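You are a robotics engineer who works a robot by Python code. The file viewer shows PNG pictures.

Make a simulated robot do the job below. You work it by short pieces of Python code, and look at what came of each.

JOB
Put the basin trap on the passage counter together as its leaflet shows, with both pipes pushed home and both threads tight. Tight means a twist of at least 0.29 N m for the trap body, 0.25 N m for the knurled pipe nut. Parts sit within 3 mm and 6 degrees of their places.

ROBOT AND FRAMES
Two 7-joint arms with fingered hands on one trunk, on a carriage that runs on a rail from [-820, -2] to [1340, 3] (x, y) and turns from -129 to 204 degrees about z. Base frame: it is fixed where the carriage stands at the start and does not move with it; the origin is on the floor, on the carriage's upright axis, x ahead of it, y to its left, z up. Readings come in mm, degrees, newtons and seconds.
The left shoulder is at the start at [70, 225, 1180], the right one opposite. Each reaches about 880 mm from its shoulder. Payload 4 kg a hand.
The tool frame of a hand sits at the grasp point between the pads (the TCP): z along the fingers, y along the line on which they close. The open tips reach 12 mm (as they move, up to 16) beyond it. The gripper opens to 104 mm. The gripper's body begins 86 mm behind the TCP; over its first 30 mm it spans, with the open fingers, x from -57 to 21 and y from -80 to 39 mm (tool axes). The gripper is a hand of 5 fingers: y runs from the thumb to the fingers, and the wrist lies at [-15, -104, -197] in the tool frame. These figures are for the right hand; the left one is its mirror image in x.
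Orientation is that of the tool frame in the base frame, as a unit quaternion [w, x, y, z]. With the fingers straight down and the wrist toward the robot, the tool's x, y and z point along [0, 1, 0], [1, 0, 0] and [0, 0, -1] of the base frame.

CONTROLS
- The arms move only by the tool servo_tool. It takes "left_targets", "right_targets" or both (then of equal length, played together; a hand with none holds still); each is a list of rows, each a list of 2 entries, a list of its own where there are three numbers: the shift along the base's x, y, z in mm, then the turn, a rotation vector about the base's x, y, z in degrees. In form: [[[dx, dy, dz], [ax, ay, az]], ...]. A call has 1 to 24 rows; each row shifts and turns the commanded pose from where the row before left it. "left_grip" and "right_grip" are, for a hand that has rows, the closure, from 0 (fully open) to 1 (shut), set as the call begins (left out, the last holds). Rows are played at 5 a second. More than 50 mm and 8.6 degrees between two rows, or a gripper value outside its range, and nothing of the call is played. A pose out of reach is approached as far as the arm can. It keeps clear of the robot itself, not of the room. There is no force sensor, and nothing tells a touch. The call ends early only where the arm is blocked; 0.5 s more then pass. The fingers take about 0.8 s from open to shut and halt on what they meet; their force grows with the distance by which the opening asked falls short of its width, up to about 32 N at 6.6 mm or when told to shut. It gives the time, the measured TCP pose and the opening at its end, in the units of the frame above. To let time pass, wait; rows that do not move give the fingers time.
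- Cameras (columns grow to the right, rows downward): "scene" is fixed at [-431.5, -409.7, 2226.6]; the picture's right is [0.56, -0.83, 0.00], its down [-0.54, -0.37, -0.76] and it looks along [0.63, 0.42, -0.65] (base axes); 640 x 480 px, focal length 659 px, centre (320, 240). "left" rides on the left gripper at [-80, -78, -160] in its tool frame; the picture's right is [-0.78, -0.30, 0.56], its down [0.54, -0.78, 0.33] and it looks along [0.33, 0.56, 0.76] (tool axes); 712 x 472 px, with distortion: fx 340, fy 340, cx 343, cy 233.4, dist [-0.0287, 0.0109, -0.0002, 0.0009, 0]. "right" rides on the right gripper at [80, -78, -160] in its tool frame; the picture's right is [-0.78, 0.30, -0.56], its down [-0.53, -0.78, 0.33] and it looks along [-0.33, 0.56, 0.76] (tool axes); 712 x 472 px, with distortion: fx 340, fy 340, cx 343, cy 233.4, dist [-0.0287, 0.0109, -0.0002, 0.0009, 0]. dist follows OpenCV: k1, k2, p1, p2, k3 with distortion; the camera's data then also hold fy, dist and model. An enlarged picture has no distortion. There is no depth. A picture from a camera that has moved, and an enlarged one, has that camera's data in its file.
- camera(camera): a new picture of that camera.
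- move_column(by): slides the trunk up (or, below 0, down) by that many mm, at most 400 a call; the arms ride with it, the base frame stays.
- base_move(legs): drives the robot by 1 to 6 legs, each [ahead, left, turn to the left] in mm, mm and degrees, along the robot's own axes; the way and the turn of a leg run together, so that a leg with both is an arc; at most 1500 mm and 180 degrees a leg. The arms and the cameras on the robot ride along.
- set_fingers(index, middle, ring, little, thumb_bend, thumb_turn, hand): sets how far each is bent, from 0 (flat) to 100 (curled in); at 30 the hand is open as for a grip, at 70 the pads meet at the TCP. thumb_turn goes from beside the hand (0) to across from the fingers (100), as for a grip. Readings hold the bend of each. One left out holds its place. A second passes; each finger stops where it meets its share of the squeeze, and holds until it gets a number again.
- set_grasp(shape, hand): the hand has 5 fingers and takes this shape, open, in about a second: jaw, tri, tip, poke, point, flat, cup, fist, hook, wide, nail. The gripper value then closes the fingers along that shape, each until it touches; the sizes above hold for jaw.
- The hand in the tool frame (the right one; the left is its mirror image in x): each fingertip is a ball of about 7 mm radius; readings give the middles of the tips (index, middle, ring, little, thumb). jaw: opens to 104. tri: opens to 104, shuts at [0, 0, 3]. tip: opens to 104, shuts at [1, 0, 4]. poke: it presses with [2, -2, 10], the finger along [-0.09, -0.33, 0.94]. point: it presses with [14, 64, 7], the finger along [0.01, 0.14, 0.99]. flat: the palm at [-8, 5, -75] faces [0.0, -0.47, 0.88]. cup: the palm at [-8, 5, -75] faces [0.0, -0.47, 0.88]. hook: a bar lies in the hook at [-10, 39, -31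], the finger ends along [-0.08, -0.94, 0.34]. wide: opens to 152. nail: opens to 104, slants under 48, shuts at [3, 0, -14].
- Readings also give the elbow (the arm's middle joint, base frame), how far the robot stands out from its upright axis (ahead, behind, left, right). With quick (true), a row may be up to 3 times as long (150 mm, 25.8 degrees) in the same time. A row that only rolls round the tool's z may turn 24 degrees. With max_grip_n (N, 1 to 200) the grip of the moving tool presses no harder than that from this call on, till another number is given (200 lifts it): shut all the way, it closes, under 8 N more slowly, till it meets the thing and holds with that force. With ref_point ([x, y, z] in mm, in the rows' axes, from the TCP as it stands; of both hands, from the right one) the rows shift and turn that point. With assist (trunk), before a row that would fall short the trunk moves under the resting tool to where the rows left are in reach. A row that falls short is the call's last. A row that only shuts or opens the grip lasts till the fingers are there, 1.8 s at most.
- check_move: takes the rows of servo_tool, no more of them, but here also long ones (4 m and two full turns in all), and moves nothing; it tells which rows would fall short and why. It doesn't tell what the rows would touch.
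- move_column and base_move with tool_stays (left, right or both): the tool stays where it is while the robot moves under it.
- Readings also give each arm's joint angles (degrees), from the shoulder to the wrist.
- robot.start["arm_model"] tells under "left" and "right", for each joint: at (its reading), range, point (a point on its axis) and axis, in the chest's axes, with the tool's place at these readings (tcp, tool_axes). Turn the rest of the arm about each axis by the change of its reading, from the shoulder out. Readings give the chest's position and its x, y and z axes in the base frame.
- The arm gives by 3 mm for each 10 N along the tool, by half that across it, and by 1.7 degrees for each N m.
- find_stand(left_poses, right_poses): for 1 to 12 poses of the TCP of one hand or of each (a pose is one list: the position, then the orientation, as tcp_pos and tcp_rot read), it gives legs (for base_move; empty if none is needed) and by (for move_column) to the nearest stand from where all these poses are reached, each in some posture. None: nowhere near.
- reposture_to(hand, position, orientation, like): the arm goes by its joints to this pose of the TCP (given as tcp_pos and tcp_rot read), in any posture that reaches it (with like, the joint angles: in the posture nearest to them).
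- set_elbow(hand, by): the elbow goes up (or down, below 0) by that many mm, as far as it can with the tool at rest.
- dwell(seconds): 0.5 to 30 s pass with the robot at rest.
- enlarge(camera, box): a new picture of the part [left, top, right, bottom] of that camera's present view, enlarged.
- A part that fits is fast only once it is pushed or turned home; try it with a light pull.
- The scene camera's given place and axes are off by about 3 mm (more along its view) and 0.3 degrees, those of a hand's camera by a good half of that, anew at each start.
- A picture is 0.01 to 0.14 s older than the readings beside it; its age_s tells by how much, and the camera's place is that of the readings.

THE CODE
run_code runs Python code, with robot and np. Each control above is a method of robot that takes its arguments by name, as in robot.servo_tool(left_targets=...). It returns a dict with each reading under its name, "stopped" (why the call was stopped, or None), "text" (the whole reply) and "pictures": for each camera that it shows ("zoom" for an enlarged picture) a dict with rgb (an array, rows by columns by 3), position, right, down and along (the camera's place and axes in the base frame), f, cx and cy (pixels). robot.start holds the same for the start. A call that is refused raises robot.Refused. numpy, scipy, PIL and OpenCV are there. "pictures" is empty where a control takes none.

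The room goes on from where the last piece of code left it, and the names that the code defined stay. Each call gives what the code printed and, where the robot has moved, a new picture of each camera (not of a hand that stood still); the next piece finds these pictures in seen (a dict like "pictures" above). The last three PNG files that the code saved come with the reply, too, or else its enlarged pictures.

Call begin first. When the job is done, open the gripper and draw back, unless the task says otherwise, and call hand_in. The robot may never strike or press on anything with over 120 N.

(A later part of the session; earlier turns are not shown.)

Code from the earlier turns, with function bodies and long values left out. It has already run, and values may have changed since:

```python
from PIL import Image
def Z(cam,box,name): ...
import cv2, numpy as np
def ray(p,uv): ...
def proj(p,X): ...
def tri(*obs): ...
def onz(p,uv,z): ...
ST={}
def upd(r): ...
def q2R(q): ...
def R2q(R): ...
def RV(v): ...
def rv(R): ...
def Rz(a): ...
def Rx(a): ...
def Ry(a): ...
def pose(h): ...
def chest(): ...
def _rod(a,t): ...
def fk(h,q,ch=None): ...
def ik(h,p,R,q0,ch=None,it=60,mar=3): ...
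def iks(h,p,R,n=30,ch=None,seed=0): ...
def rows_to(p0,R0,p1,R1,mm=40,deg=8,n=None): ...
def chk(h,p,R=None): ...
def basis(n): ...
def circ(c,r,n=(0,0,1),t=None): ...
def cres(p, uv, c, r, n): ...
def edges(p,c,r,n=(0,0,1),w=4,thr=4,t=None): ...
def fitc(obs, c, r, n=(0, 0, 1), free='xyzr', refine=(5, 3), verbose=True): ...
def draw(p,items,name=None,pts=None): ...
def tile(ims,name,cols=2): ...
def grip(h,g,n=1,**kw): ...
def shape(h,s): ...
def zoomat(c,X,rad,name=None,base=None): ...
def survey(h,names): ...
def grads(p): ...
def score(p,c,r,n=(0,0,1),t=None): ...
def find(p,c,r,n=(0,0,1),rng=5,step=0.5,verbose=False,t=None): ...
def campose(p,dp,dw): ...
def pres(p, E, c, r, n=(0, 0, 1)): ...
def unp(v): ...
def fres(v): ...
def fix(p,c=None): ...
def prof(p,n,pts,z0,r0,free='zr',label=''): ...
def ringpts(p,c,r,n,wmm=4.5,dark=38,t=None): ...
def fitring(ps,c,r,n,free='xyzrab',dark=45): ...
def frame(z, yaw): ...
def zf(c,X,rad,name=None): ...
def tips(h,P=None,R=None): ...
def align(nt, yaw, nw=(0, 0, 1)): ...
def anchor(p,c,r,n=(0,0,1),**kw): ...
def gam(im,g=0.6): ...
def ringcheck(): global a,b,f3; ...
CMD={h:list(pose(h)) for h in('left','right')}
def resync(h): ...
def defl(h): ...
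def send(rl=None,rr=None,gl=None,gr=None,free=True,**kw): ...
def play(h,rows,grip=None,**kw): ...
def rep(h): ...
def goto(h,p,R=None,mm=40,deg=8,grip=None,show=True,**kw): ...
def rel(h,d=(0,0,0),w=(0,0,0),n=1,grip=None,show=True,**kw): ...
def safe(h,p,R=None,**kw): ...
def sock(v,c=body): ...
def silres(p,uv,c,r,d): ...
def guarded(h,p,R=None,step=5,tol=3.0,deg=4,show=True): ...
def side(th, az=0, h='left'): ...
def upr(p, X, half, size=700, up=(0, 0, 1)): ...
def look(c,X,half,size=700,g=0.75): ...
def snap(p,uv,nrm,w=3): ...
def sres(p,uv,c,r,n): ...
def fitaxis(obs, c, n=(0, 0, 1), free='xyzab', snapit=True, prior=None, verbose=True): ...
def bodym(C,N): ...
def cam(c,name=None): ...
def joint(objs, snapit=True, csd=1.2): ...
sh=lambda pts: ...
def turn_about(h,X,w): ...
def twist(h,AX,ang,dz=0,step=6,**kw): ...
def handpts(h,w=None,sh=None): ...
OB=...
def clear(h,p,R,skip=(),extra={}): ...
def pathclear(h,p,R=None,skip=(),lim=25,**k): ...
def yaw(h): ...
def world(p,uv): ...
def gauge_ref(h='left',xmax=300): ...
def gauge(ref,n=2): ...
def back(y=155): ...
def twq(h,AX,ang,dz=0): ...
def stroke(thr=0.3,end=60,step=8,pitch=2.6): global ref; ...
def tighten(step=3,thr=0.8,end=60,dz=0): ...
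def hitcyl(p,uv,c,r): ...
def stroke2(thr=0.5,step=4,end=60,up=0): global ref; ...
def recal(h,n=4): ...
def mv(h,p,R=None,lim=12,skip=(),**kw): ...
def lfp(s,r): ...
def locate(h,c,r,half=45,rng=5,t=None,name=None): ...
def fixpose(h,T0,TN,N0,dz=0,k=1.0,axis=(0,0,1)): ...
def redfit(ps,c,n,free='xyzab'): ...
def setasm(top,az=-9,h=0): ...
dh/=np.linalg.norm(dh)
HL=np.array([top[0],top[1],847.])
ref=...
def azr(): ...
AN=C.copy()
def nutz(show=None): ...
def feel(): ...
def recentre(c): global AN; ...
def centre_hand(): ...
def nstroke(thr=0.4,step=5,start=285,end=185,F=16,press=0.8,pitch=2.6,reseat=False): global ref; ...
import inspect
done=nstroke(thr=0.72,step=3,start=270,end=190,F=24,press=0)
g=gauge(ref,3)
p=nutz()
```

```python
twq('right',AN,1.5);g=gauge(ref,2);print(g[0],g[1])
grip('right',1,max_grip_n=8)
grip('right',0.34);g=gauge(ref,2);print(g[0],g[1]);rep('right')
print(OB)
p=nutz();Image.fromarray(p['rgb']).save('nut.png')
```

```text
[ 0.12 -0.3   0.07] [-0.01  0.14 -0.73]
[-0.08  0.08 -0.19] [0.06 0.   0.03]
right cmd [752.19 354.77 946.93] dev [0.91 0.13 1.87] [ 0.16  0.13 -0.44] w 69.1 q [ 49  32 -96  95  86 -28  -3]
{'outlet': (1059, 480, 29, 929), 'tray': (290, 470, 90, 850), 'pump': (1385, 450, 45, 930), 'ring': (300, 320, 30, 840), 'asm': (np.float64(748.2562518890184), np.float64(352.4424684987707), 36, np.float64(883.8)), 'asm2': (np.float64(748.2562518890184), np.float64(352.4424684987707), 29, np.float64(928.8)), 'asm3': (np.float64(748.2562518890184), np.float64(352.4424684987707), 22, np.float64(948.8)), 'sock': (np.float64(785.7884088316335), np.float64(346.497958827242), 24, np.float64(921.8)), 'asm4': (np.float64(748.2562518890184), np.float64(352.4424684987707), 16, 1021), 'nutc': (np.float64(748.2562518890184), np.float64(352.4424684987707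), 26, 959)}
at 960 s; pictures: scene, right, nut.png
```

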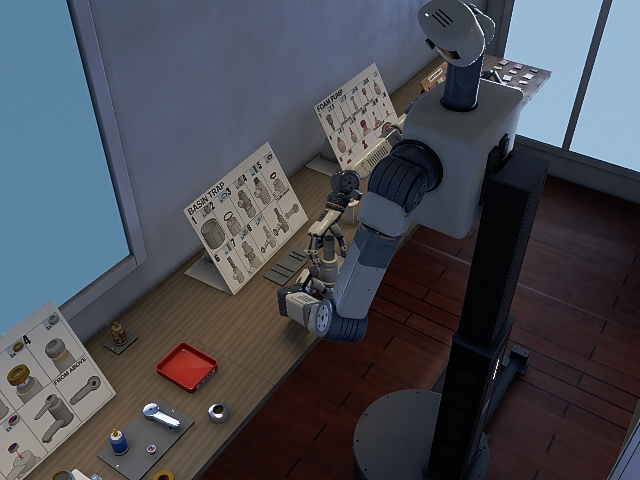

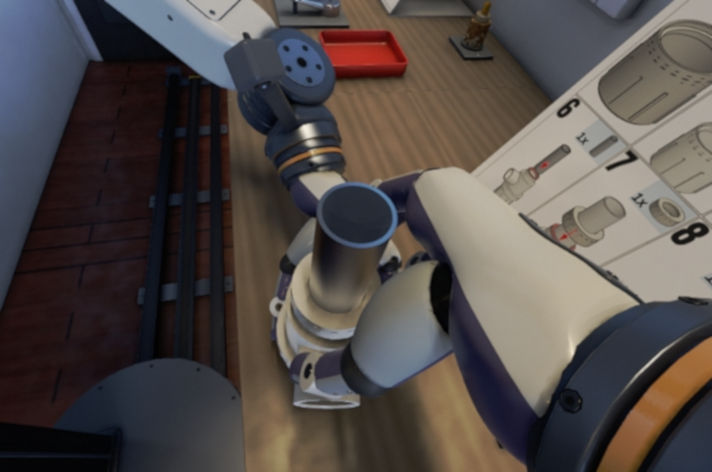

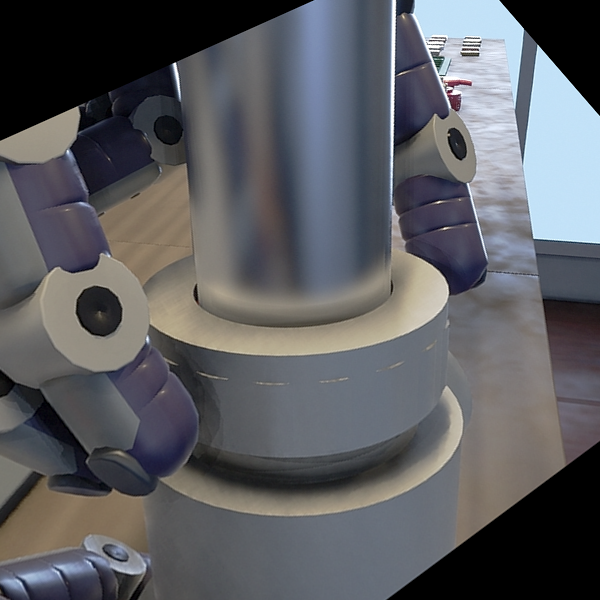

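```python
AN[:2]=[750.5,353.0]
grip('right',0.28)
centre_hand()
twist('right',AN,185-azr(),step=7)
d=-np.array([np.cos(np.radians(185)),np.sin(np.radians(185)),0])
p0=CMD['right'][0].copy()
ok=guarded('right',p0+d*60+[0,0,10],step=10,tol=4)
print(ok)
if ok: mv('right',p0+d*110+[0,0,90])
g=gauge(ref,2);print(g[0],g[1])
```

```text
right cmd [752.29 353.17 947.25] dev [ 1.41 -0.27  1.05] [ 0.1  -0.17 -0.32] w 74.5 q [  3  28 -58 112  -6 -48  75]
right cmd [812.06 358.4  957.25] dev [ 1.44 -2.7   0.35] [ 0.23 -0.05 -0.24] w 74.5 q [  2  38 -56 117  -1 -44  76]
True
clear right {}
right cmd [ 862.04  362.76 1037.52] dev [1.16 0.04 1.88] [ 0.09 -0.27 -0.28] w 74.5 q [  5  50 -51 132  11 -50  76]
[ 0.    0.03 -0.05] [ 0.02 -0.02  0.01]
at 970 s; pictures: scene, right
```

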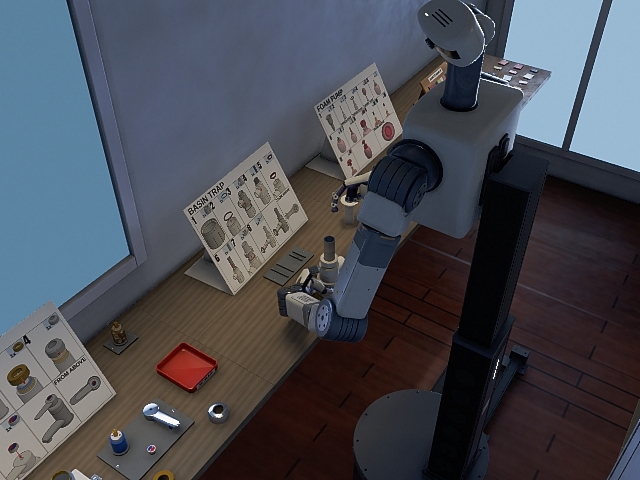

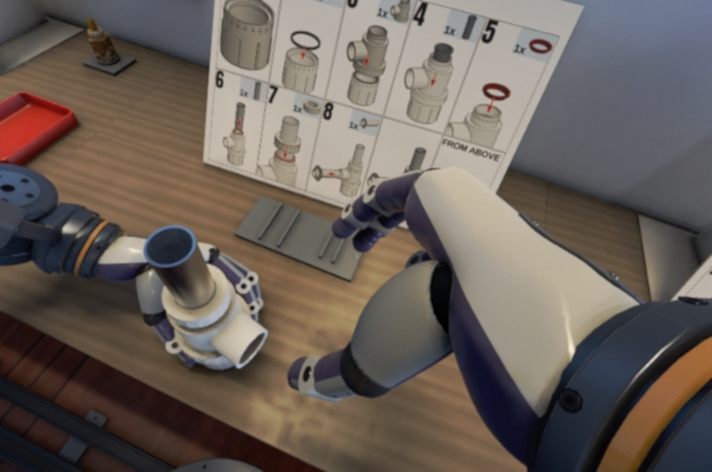

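```python
mv('right',[930,362,1040],side(60,185,'right'))
a=look('right',np.array([790,625,890.]),90,700)
b=look('right',np.array([890,625,890.]),90,700)
tile([a['rgb'],b['rgb']],'leaf.png',2)
```

```text
clear right {}
right cmd [ 930.02  361.81 1039.96] dev [ 0.18 -1.31 -0.26] [ 0.07 -0.05 -0.24] w 74.5 q [  2  64 -47 132  15 -37  79]
at 971 s; pictures: scene, right, leaf.png
```

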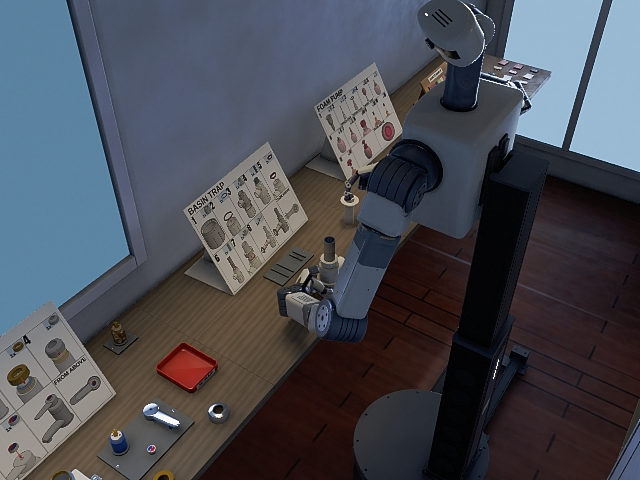

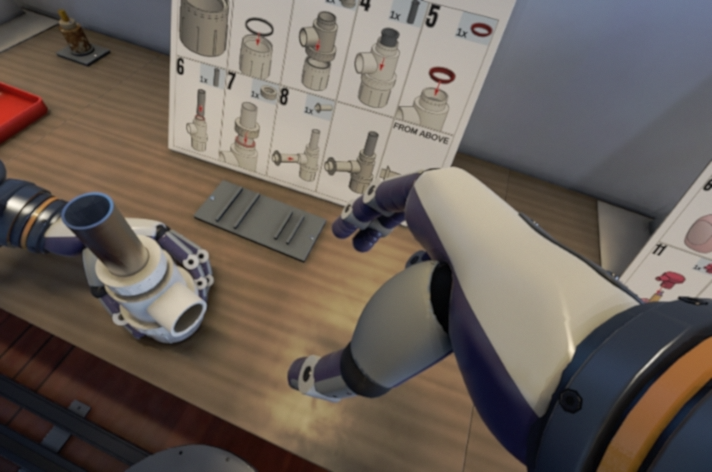

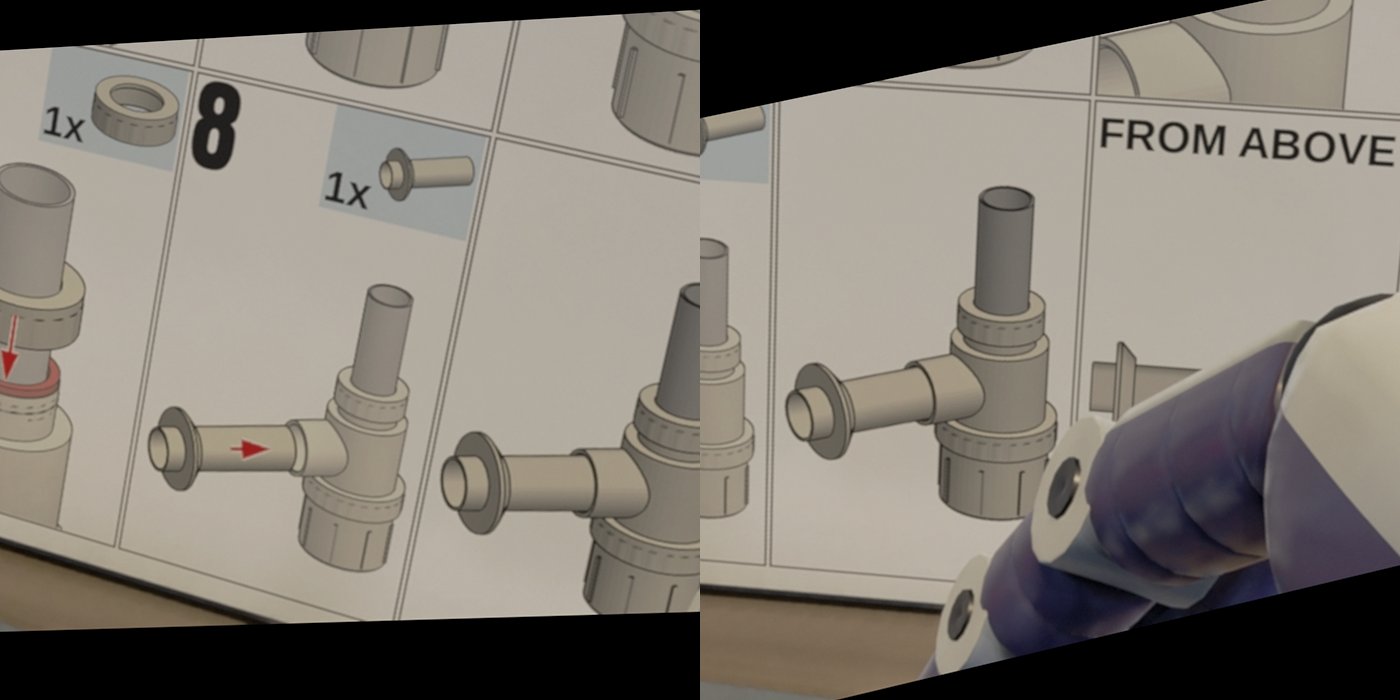

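```python
mv('right',[1040,362,1040],side(60,185,'right'))
a=look('right',np.array([945,625,885.]),55,700)
b=look('right',np.array([795,345,902.]),50,700)
tile([a['rgb'],b['rgb']],'leaf.png',2)
FA=a;SK1=b
```

```text
clear right {}
right cmd [1040.16  361.85 1040.08] dev [ 1.14 -1.05  0.52] [ 0.07 -0.05 -0.24] w 74.5 q [ -9  85 -40 125  15 -13  88]
at 972 s; pictures: scene, right, leaf.png
```

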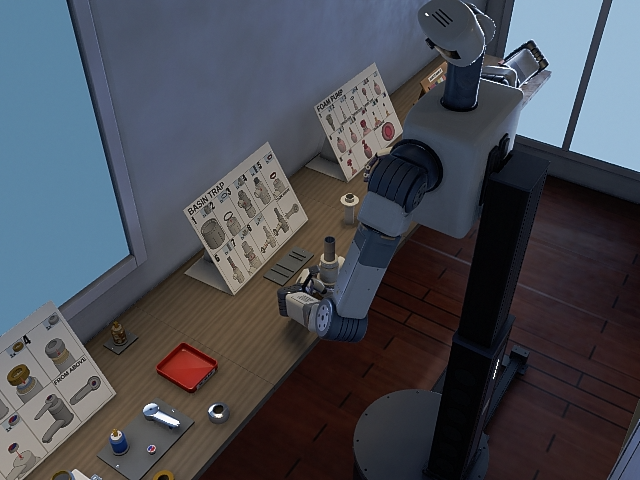

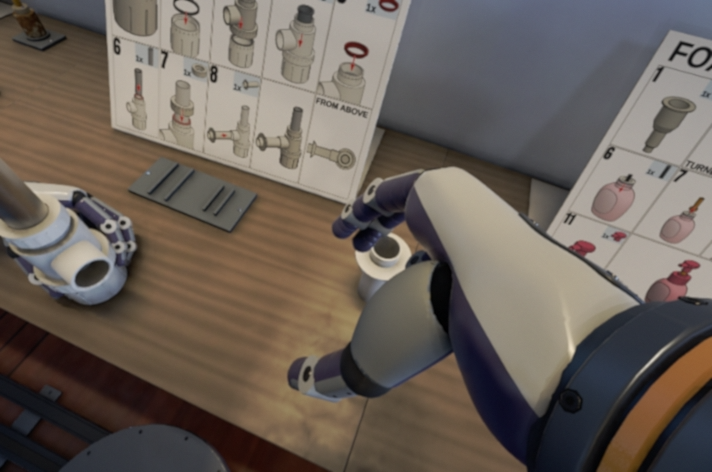

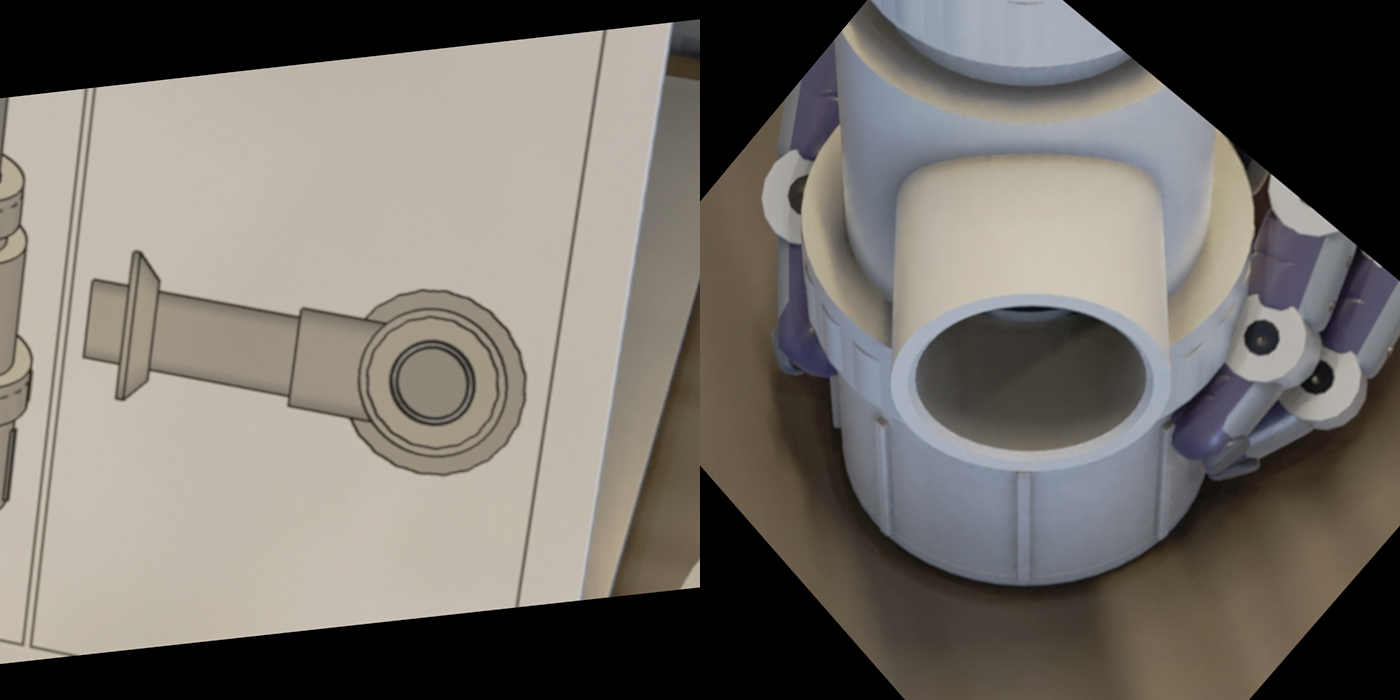

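```python
def onleaf(p,uv):
    o,d=ray(p,uv);n=np.array([0.048,-1,0.53]);c=577-572*0.048-820*0.53
    t=-(n@o+c)/(n@d);return o+d*t
P={k:onleaf(FA,v) for k,v in dict(c=(433,383),re=(526,388),mouth=(296,357),cone=(155,330),fl=(126,325),end=(88,319),p1=(158,291),p2=(149,370),f1=(133,251),f2=(116,399),s1=(302,308),s2=(289,405)).items()}
s=55/np.linalg.norm(P['mouth']-P['c'])
for k in ['re','mouth','cone','fl','end']: print(k,np.linalg.norm(P[k]-P['c'])*s)
print('pipe d',np.linalg.norm(P['p1']-P['p2'])*s,'flange d',np.linalg.norm(P['f1']-P['f2'])*s,'sock d',np.linalg.norm(P['s1']-P['s2'])*s)
az0=-12;d0=np.array([np.cos(np.radians(az0)),np.sin(np.radians(az0)),0])
pts=sh([(892,382),(1031,470),(1170,382),(1031,293),(930,445),(1130,445),(930,322),(1130,322)])
C,r,nn=fitc([(SK1,pts)],[803,340,902],19.7,n=d0,free='xyzab',refine=(4,3))
print(np.degrees(np.arctan2(nn[1],nn[0])))
print('stop',onz(SK1,(330,320),C[2]-16.4),C)
im=draw(SK1,[(C,19.7,nn),(C,16.4,nn),(C-nn*24,16.4,nn)])
o=look('right',np.array([1059,480,900.]),60,700)
tile([im,o['rgb']],'a.png',2)
```

```text
re 36.40741335963786
mouth 55.0
cone 112.65842387824061
fl 124.62583215528933
end 140.35568200513293
pipe d 32.41611131816198 flange d 60.85888525762397 sock d 39.57375886113008
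c [802.22 340.49 903.71] r 19.70 n [ 0.97 -0.22 -0.01] [(118, 0.18)]
-12.962589025027368
stop [776.31 346.42 887.31] [802.22 340.49 903.71]
at 972 s; pictures: a.png
```

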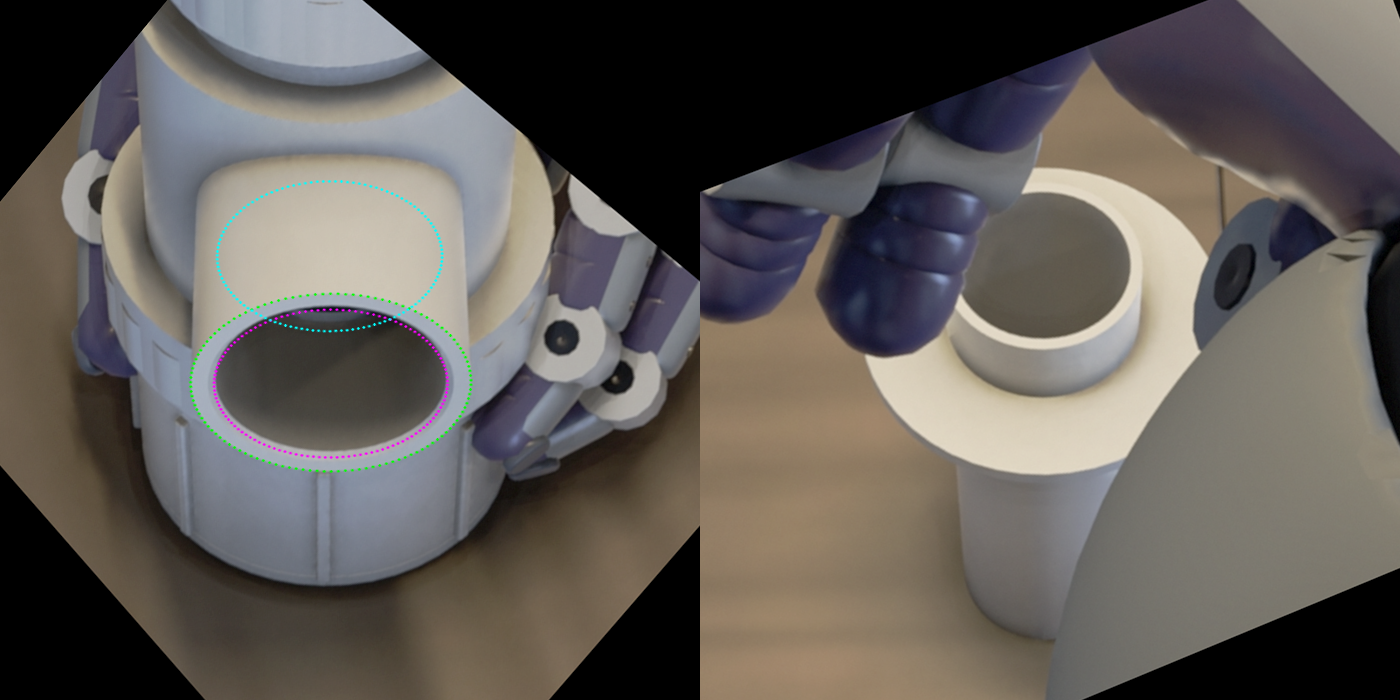

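```python
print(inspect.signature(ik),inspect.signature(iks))
cp,cR=chest()
AX=np.array([749.,352.7,903.])
def Rins(az,roll): return side(0,az+180,'right')@Rz(roll)
for dzc in [0,-100,-200]:
  ch=(cp+[0,0,dzc],cR)
  for az in [-13]:
    d=Rz(az)@np.array([1.,0,0])
    for roll in [-30,0,30,60]:
        R=Rins(az,roll);s=iks('right',AX+d*150,R,ch=ch,n=25)
        print(dzc,az,roll,'wrist',np.round(AX+d*150+R@[-15,-104,-197]),[(round(a),np.round(q).astype(int).tolist(),np.round(e).astype(int).tolist()) for a,q,e in s[:1]], {k:round(v) for k,v in clear('right',AX+d*135,R).items() if k=='table'})
  for azl in [-13,7]:
    s=iks('left',AX+[0,0,5],side(30,azl),ch=ch,n=25);print('  left',azl,[(round(a),np.round(q).astype(int).tolist(),np.round(e).astype(int).tolist()) for a,q,e in s[:1]])
```

```text
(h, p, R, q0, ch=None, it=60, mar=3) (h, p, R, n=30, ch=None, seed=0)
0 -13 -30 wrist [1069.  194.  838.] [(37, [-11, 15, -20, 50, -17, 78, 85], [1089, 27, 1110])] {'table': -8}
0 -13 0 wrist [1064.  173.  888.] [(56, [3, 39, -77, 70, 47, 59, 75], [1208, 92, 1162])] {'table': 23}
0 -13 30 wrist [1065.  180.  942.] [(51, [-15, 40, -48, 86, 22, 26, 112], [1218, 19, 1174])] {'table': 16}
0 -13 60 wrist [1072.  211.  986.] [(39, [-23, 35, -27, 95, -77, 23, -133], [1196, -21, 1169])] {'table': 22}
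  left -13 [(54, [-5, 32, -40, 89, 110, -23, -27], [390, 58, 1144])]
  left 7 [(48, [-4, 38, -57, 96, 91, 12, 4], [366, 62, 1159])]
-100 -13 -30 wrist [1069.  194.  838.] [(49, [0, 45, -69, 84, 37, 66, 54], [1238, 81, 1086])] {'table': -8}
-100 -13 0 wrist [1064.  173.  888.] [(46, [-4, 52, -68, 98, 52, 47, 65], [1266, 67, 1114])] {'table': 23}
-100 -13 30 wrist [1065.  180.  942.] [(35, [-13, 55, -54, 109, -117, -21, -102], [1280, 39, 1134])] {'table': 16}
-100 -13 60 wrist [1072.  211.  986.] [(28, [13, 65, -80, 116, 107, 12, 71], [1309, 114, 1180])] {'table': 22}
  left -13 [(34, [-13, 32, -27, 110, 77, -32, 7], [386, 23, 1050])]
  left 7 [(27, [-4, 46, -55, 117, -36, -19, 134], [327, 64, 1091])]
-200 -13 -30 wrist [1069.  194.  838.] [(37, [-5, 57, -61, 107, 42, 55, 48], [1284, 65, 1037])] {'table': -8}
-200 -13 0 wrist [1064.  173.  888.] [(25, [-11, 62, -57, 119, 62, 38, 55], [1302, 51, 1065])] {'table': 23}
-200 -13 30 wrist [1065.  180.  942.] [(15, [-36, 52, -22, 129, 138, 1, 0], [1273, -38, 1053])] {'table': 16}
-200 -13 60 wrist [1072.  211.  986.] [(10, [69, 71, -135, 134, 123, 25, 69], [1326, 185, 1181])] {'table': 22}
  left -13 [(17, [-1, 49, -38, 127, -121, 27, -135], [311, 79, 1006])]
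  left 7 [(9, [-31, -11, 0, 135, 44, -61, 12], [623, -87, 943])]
at 972 s; pictures: none, as the robot has not moved
```

```python
O1=o
Rg=side(90,167,'right')
grip('right',0.42)
mv('right',[1075,455,1020],Rg)
O2=look('right',np.array([1059,480,895.]),65,700)
tile([O1['rgb'],O2['rgb']],'a.png',2)
```

```text
clear right {}
right cmd [1075.24  455.01 1020.04] dev [1.66 0.09 0.26] [ 0.2  -0.02  0.03] w 60.6 q [ 14  61 -45 122  15 -68  72]
at 975 s; pictures: scene, right, a.png
```

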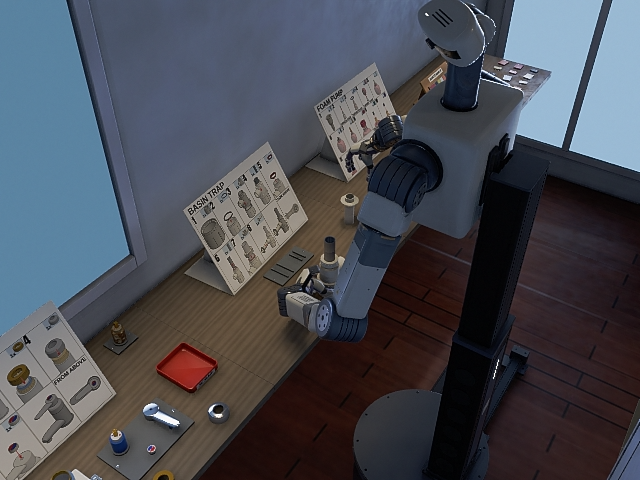

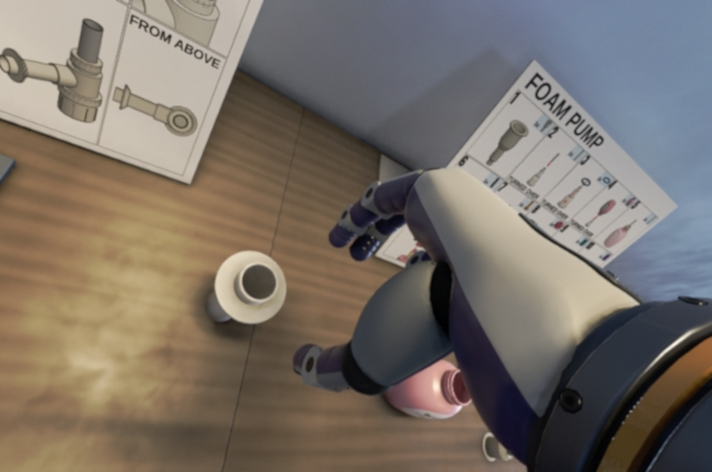

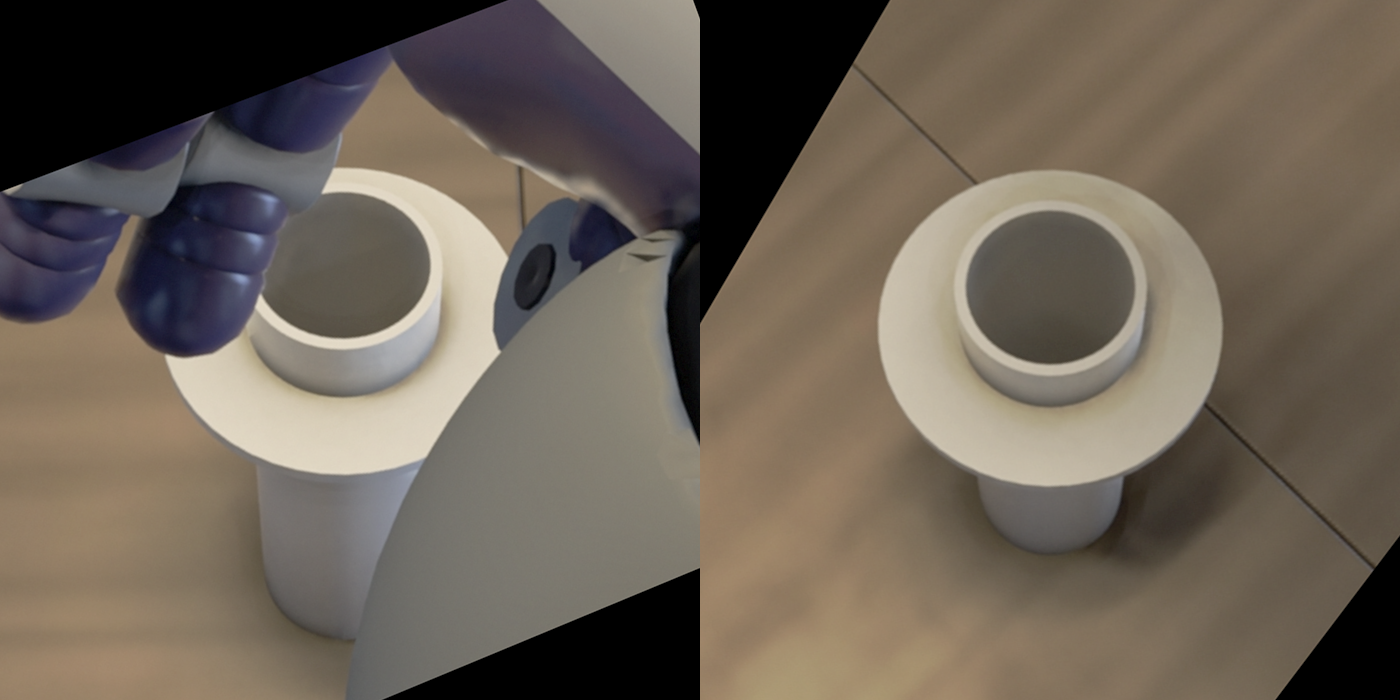

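```python
t1=[(345,349),(441,268),(400,335),(290,335),(345,182),(410,205)]
t2=sh([(954,287),(1147,287),(1050,200),(1050,376),(985,222),(1118,350)])
Ct,rt,_=fitc([(O1,t1),(O2,t2)],[1059,480,928],16,free='xyzr',refine=(3,2))
f1=[(165,356),(240,452),(345,474),(410,465),(345,168),(470,215)]
f2=sh([(879,325),(1222,325),(1050,170),(1050,486),(930,215),(1175,435)])
Cf,rf,_=fitc([(O1,f1),(O2,f2)],[1059,480,914],29,free='xyzr',refine=(3,2))
b1=[(290,620),(345,639),(270,595)];b2=sh([(1050,554),(1000,535),(1100,535)])
Cb,rb,_=fitc([(O1,b1),(O2,b2)],[Ct[0],Ct[1],820],16,free='z',refine=())
tile([draw(O1,[(Ct,rt),(Cf,rf),(Cb,rb)]),draw(O2,[(Ct,rt),(Cf,rf),(Cb,rb)])],'a.png',2)
```

```text
c [1057.56  478.3   928.58] r 16.06 n [0. 0. 1.] [(79, 0.97), (117, 0.48)]
c [1057.41  478.17  913.93] r 30.05 n [0. 0. 1.] [(58, 1.3), (119, 0.41)]
c [1057.56  478.3   819.98] r 16.00 n [0. 0. 1.] [(3, 0.39), (3, 0.63)]
at 975 s; pictures: a.png
```

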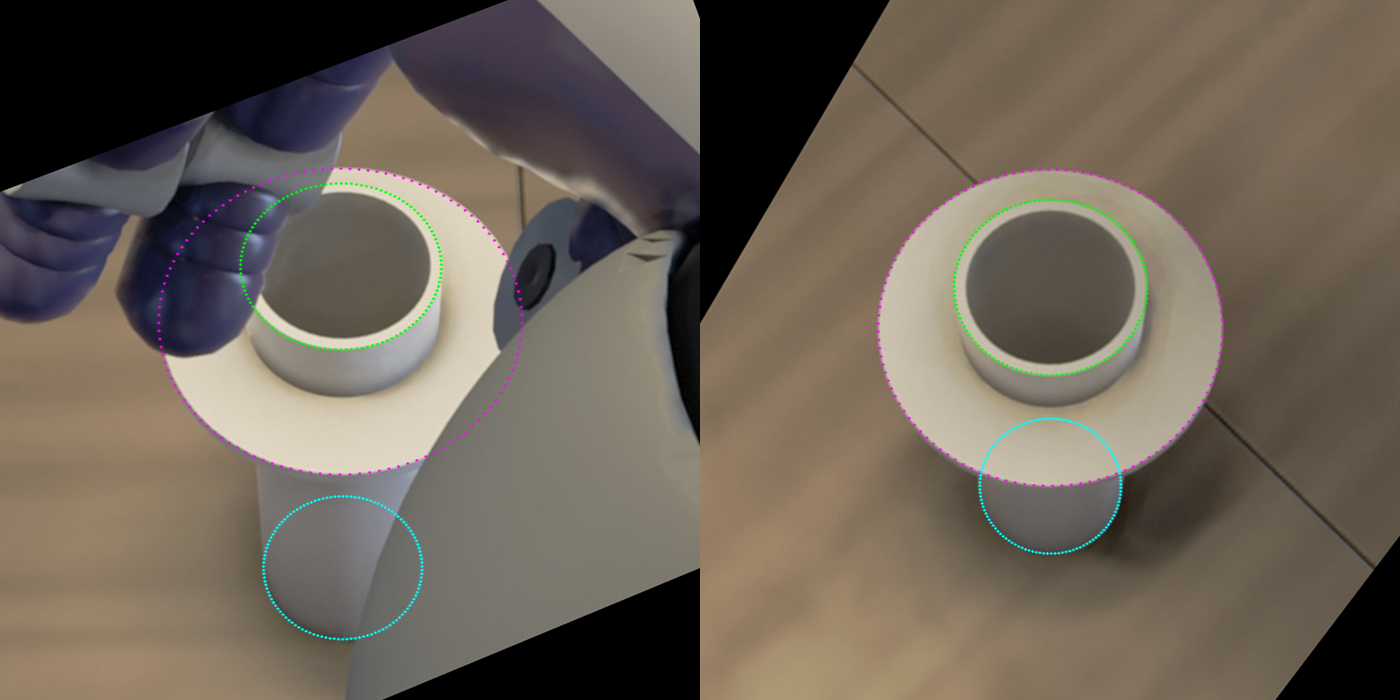

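```python
OP=np.array([1057.5,478.2,928.6])
pg=OP-Rg@np.array([0,-1.2,0]);pg[2]=955
mv('right',pg+[0,0,20],Rg,skip=('outlet',))
recal('right',6)
goto('right',pg,Rg,mm=10)
O3=look('right',np.array([1057.5,478.2,915.]),45,700)
c3,E,q=find(O3,[OP[0],OP[1],913.9],30.05,verbose=True)
p,R=pose('right');print('in tool',R.T@(c3-p), ST['right_fingertips'])
draw(O3,[(c3,30.05),(c3+[0,0,14.7],16)],'a.png');
```

```text
clear right {}
right cmd [1057.96  479.49  974.99] dev [ 1.34  0.81 -0.09] [ 0.09 -0.11  0.03] w 60.6 q [ 15  52 -48 112  11 -65  70]
recal right [ 1.04 -1.2   0.33] [ 0.22 -0.01  0.03]
right cmd [1057.72  479.39  954.97] dev [-0.32  0.11 -0.17] [-0.22 -0.17  0.02] w 60.6 q [ 15  50 -48 108   9 -64  70]
found [1056.99  477.23  913.9 ] 73 1.07
in tool [ 0.07 -2.16 40.91] [[8.9, 37.1, 3.4], [-8.9, 36.7, 3.7], [-25.7, -7.0, -55.6], [-35.9, -8.4, -61.3], [1.3, -37.8, 3.2]]
at 979 s; pictures: scene, right, a.png
```

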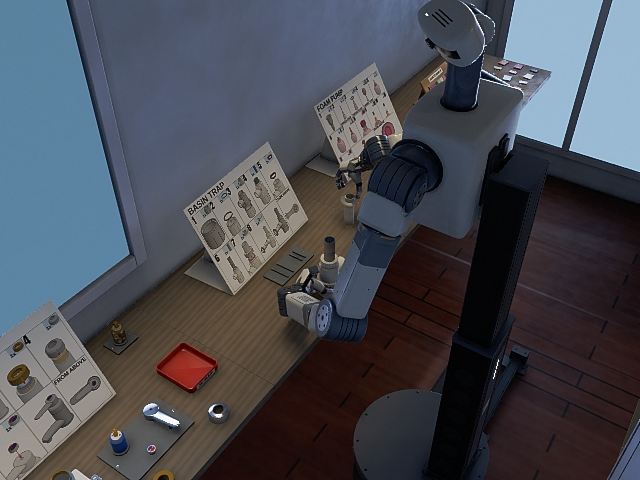

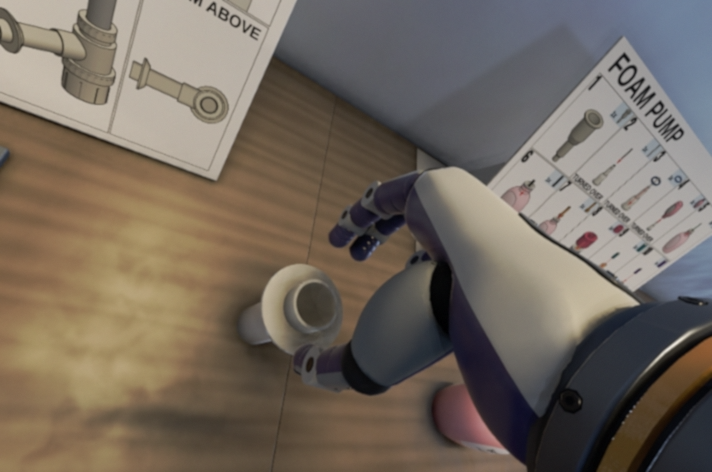

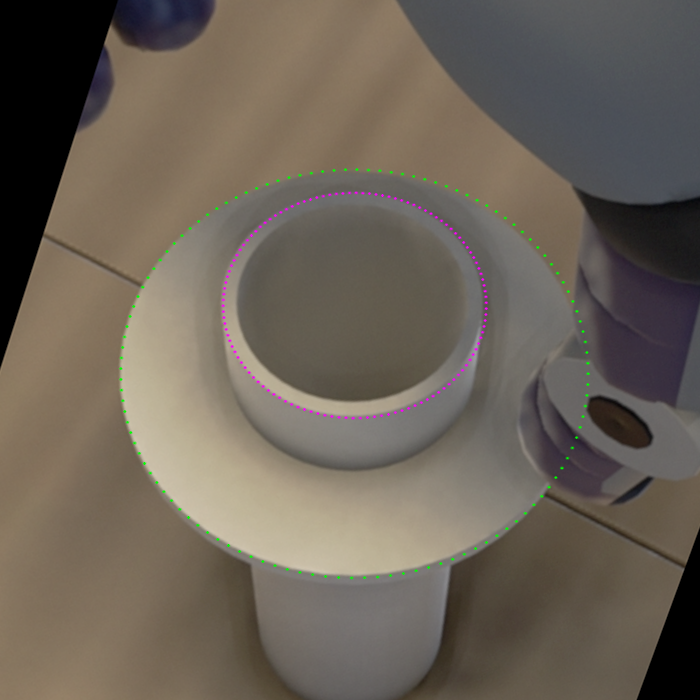

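```python
pg=CMD['right'][0]+Rg@np.array([0,-0.7,0]);pg[2]=927.3
ok=guarded('right',pg,step=6,tol=3.5)
if ok:
    grip('right',0.58);print(ST['right_fingertips'])
    grip('right',1,max_grip_n=5);grip('right',1,n=2);rep('right');print(ST['right_fingertips'])
O4=look('right',np.array([1057.5,478.2,905.]),55,700)
L4=look('left',np.array([1057.5,478.2,915.]),55,700)
tile([O4,L4] if L4 else [O4],'a.png',2)
```

```text
right cmd [1057.56  478.71  927.3 ] dev [-1.06  1.79  0.  ] [-0.22 -0.17  0.02] w 60.6 q [ 14  48 -50 104   7 -60  71]
[[8.6, 28.2, 4.1], [-9.2, 29.1, 3.5], [-25.7, -7.0, -55.6], [-35.9, -8.4, -61.3], [-0.4, -29.1, 3.0]]
right cmd [1057.56  478.71  927.3 ] dev [-1.06  1.89  0.1 ] [-0.22 -0.17  0.02] w 24.0 q [ 14  48 -50 104   7 -60  71]
[[8.7, 17.1, 3.6], [-10.0, 20.0, 3.6], [-24.7, -6.1, -62.0], [-35.9, -7.5, -68.4], [0.0, -21.8, 3.1]]
at 986 s; pictures: scene, right, a.png
```

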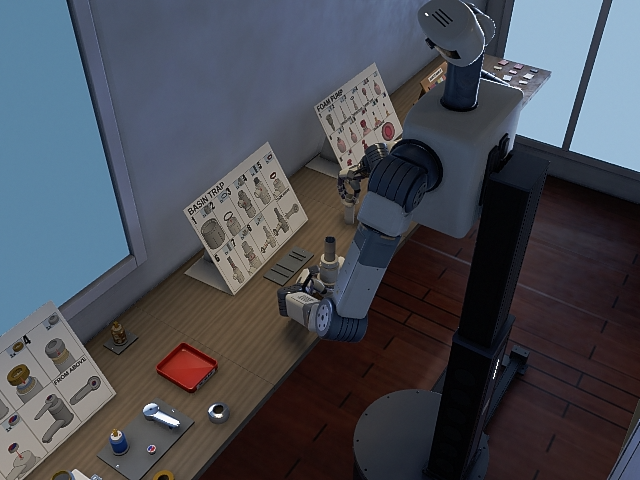

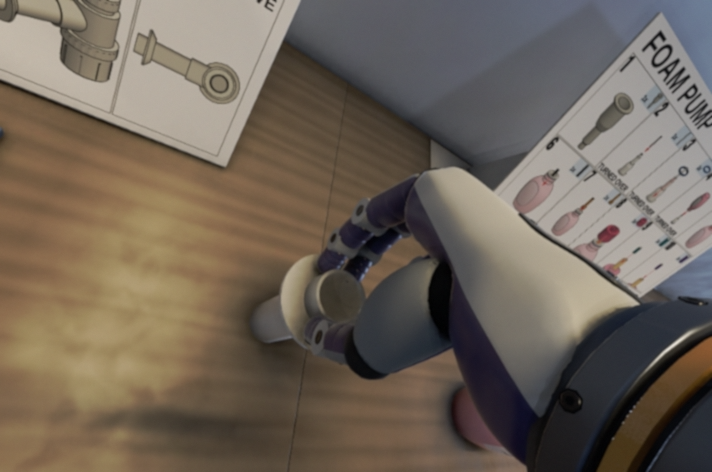

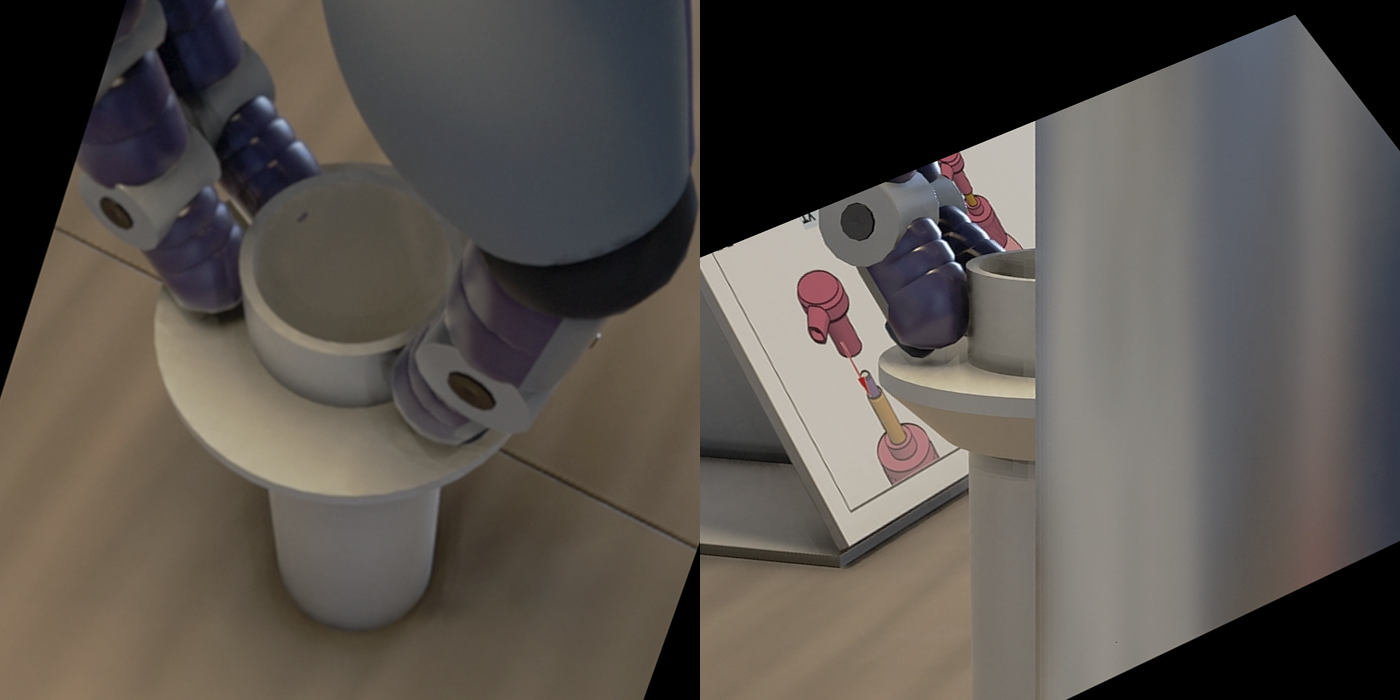

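```python
rel('right',[0,0,-1.5],free=False)
grip('right',1,max_grip_n=16);grip('right',1,n=2);rep('right');print(ST['right_fingertips'])
rel('right',[0,0,30],n=4)
O5=look('right',np.array([1057.5,478.2,925.]),55,700)
L5=look('left',np.array([1057.5,478.2,945.]),55,700)
print(ST['right_fingertips'])
tile([O5,L5],'a.png',2)
```

```text
right cmd [1057.56  478.71  925.8 ] dev [-1.06  2.09  1.  ] [-0.22 -0.17  0.02] w 24.9 q [ 14  48 -50 104   7 -60  71]
right cmd [1057.56  478.71  925.8 ] dev [0.14 1.09 1.2 ] [-0.22 -0.17  0.02] w 22.6 q [ 14  48 -50 104   7 -60  71]
[[8.9, 16.2, 4.1], [-8.9, 19.6, 4.1], [-25.7, -3.7, -64.8], [-37.1, -5.5, -69.7], [-0.5, -20.9, 2.3]]
right cmd [1057.63  478.94  955.82] dev [0.47 1.66 0.18] [-0.19 -0.15  0.02] w 22.3 q [ 15  50 -49 109   9 -64  70]
[[8.9, 16.2, 4.1], [-8.9, 19.6, 4.1], [-25.7, -3.7, -64.8], [-37.1, -5.5, -69.7], [-0.5, -20.9, 2.3]]
at 989 s; pictures: scene, right, a.png
```

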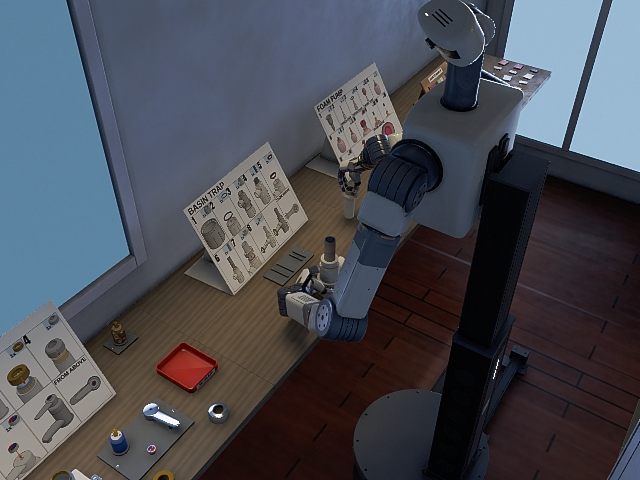

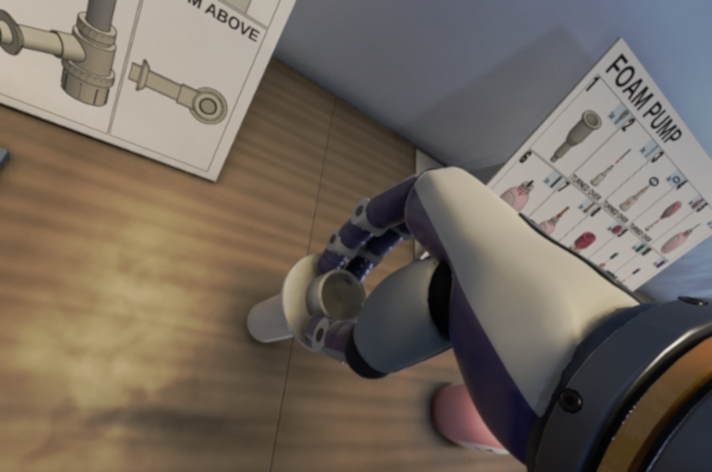

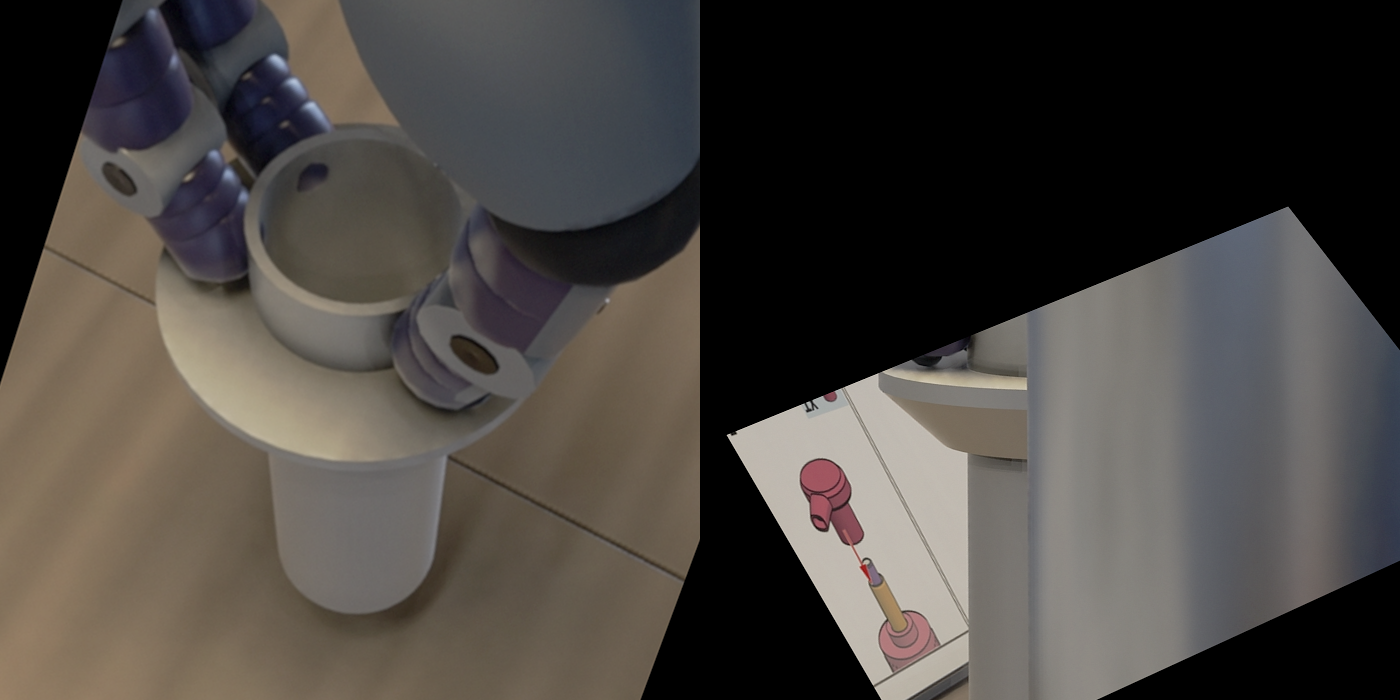

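```python
del OB['outlet']
print(HL,dh,CMD['left'][0])
grip('left',1,max_grip_n=6)
grip('left',0.2);rep('left')
ok=guarded('left',HL-dh*55+[0,0,15],step=10,tol=4)
print(ok)
if ok:
    R2=side(25,10);d2=Rz(10)@np.array([1.,0,0])
    setasm(np.array([749.5,352.7,945.8]),-13,1021);OB['nutc']=(749.5,352.7,26,955)
    HB=np.array([749.5,352.7,909.])-R2@np.array([0,-1.0,3.6])
    print(clear('left',HB,R2))
    mv('left',HL-dh*75+[0,0,65])
    mv('left',HB-d2*70,R2)
    A1=look('left',np.array([749.5,352.7,925.]),80,700)
    Image.fromarray(A1['rgb']).save('a.png')
```

```text
[750.59 354.61 847.  ] [ 0.87 -0.5   0.  ] [750.59 354.61 847.  ]
left cmd [750.59 354.61 847.  ] dev [ 0.51 -1.31 -0.9 ] [-0.02  0.02 -0.06] w 83.0 q [  6  25 -42  69 108 -42 -40]
left cmd [702.96 382.11 862.  ] dev [1.44 0.09 0.8 ] [-0.14 -0.01 -0.14] w 82.9 q [  8  28 -39  68 110 -48 -40]
True
{'tray': 270.453096007606, 'pump': 589.6169291643162, 'ring': 251.5180110152985, 'asm': 13.285886844060325, 'asm2': 9.233139940343229, 'asm3': 16.23313994034323, 'sock': 17.062263509670267, 'asm4': 22.23313994034323, 'nutc': 12.233139940343229, 'table': 59.178015365689475, 'leaflet': 191.7640194360479}
clear left {}
left cmd [685.67 392.27 911.94] dev [ 0.23  1.13 -0.44] [ 0.03  0.19 -0.08] w 82.9 q [  8  35 -40  79 110 -46 -31]
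clear left {}
left cmd [677.3  340.83 910.62] dev [ 0.9  -0.93  0.68] [-0.14 -0.09  0.08] w 82.9 q [-26  24 -17  94 123 -21 -43]
at 997 s; pictures: scene, left, a.png
```

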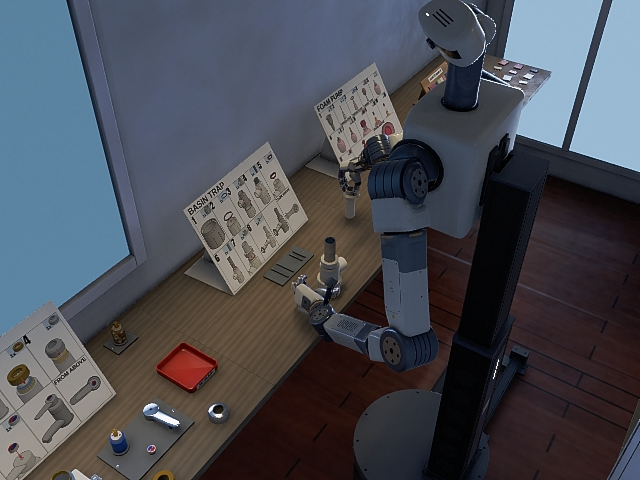

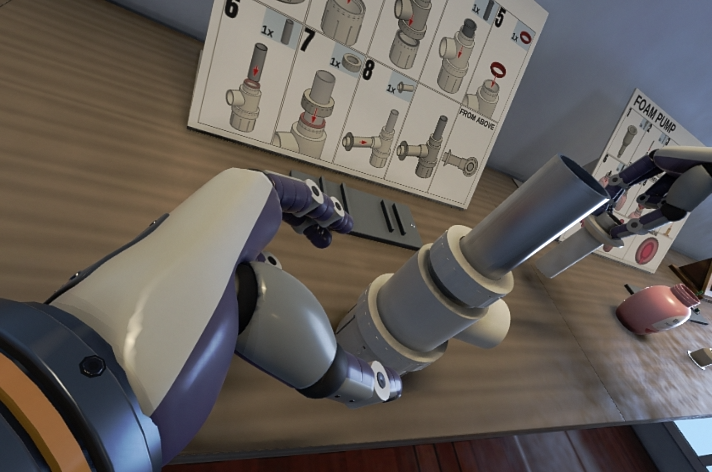

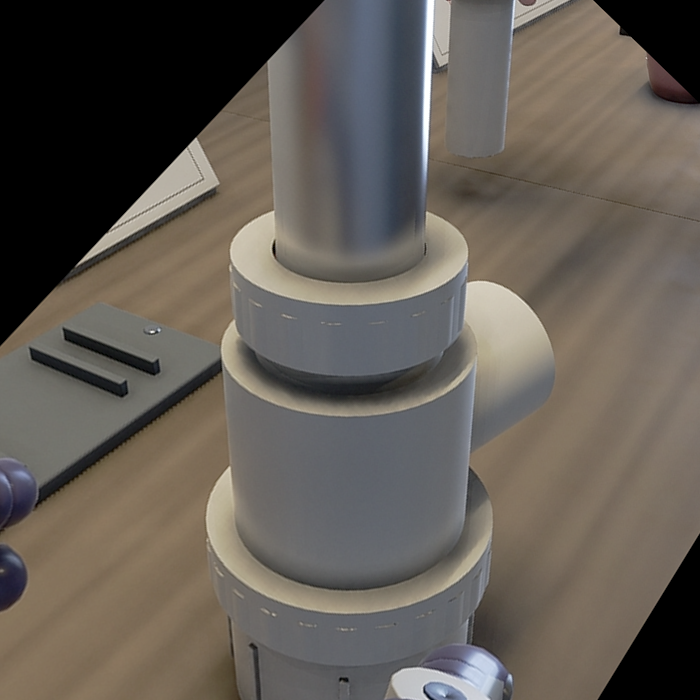

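```python
Cs,rs,_=fitc([(A1,[(222,352),(260,398),(350,416),(440,398),(477,352)])],[749.5,352.7,928.5],28.8,free='xyz',refine=())
Cc,rc,_=fitc([(A1,[(206,525),(260,594),(350,614),(440,594),(493,525)])],[749.5,352.7,879],35.8,free='xyz',refine=())
Cn,rn,_=fitc([(A1,[(230,253),(280,291),(350,303),(420,291),(468,253)])],[Cs[0],Cs[1],953],26,free='zr',refine=(3,))
A2=look('left',np.array([749.5,352.7,1010.]),40,700)
tile([draw(A1,[(Cs,28.8),(Cc,35.8),(Cn,rn)]),draw(A2,[(np.r_[Cs[:2],1021],16)])],'a.png',2)
```

```text
c [748.91 352.43 927.33] r 28.80 n [0. 0. 1.] [(5, 0.27)]
c [748.05 351.88 879.39] r 35.80 n [0. 0. 1.] [(5, 0.15)]
c [748.91 352.43 951.56] r 25.42 n [0. 0. 1.] [(52, 0.26)]
at 997 s; pictures: a.png
```

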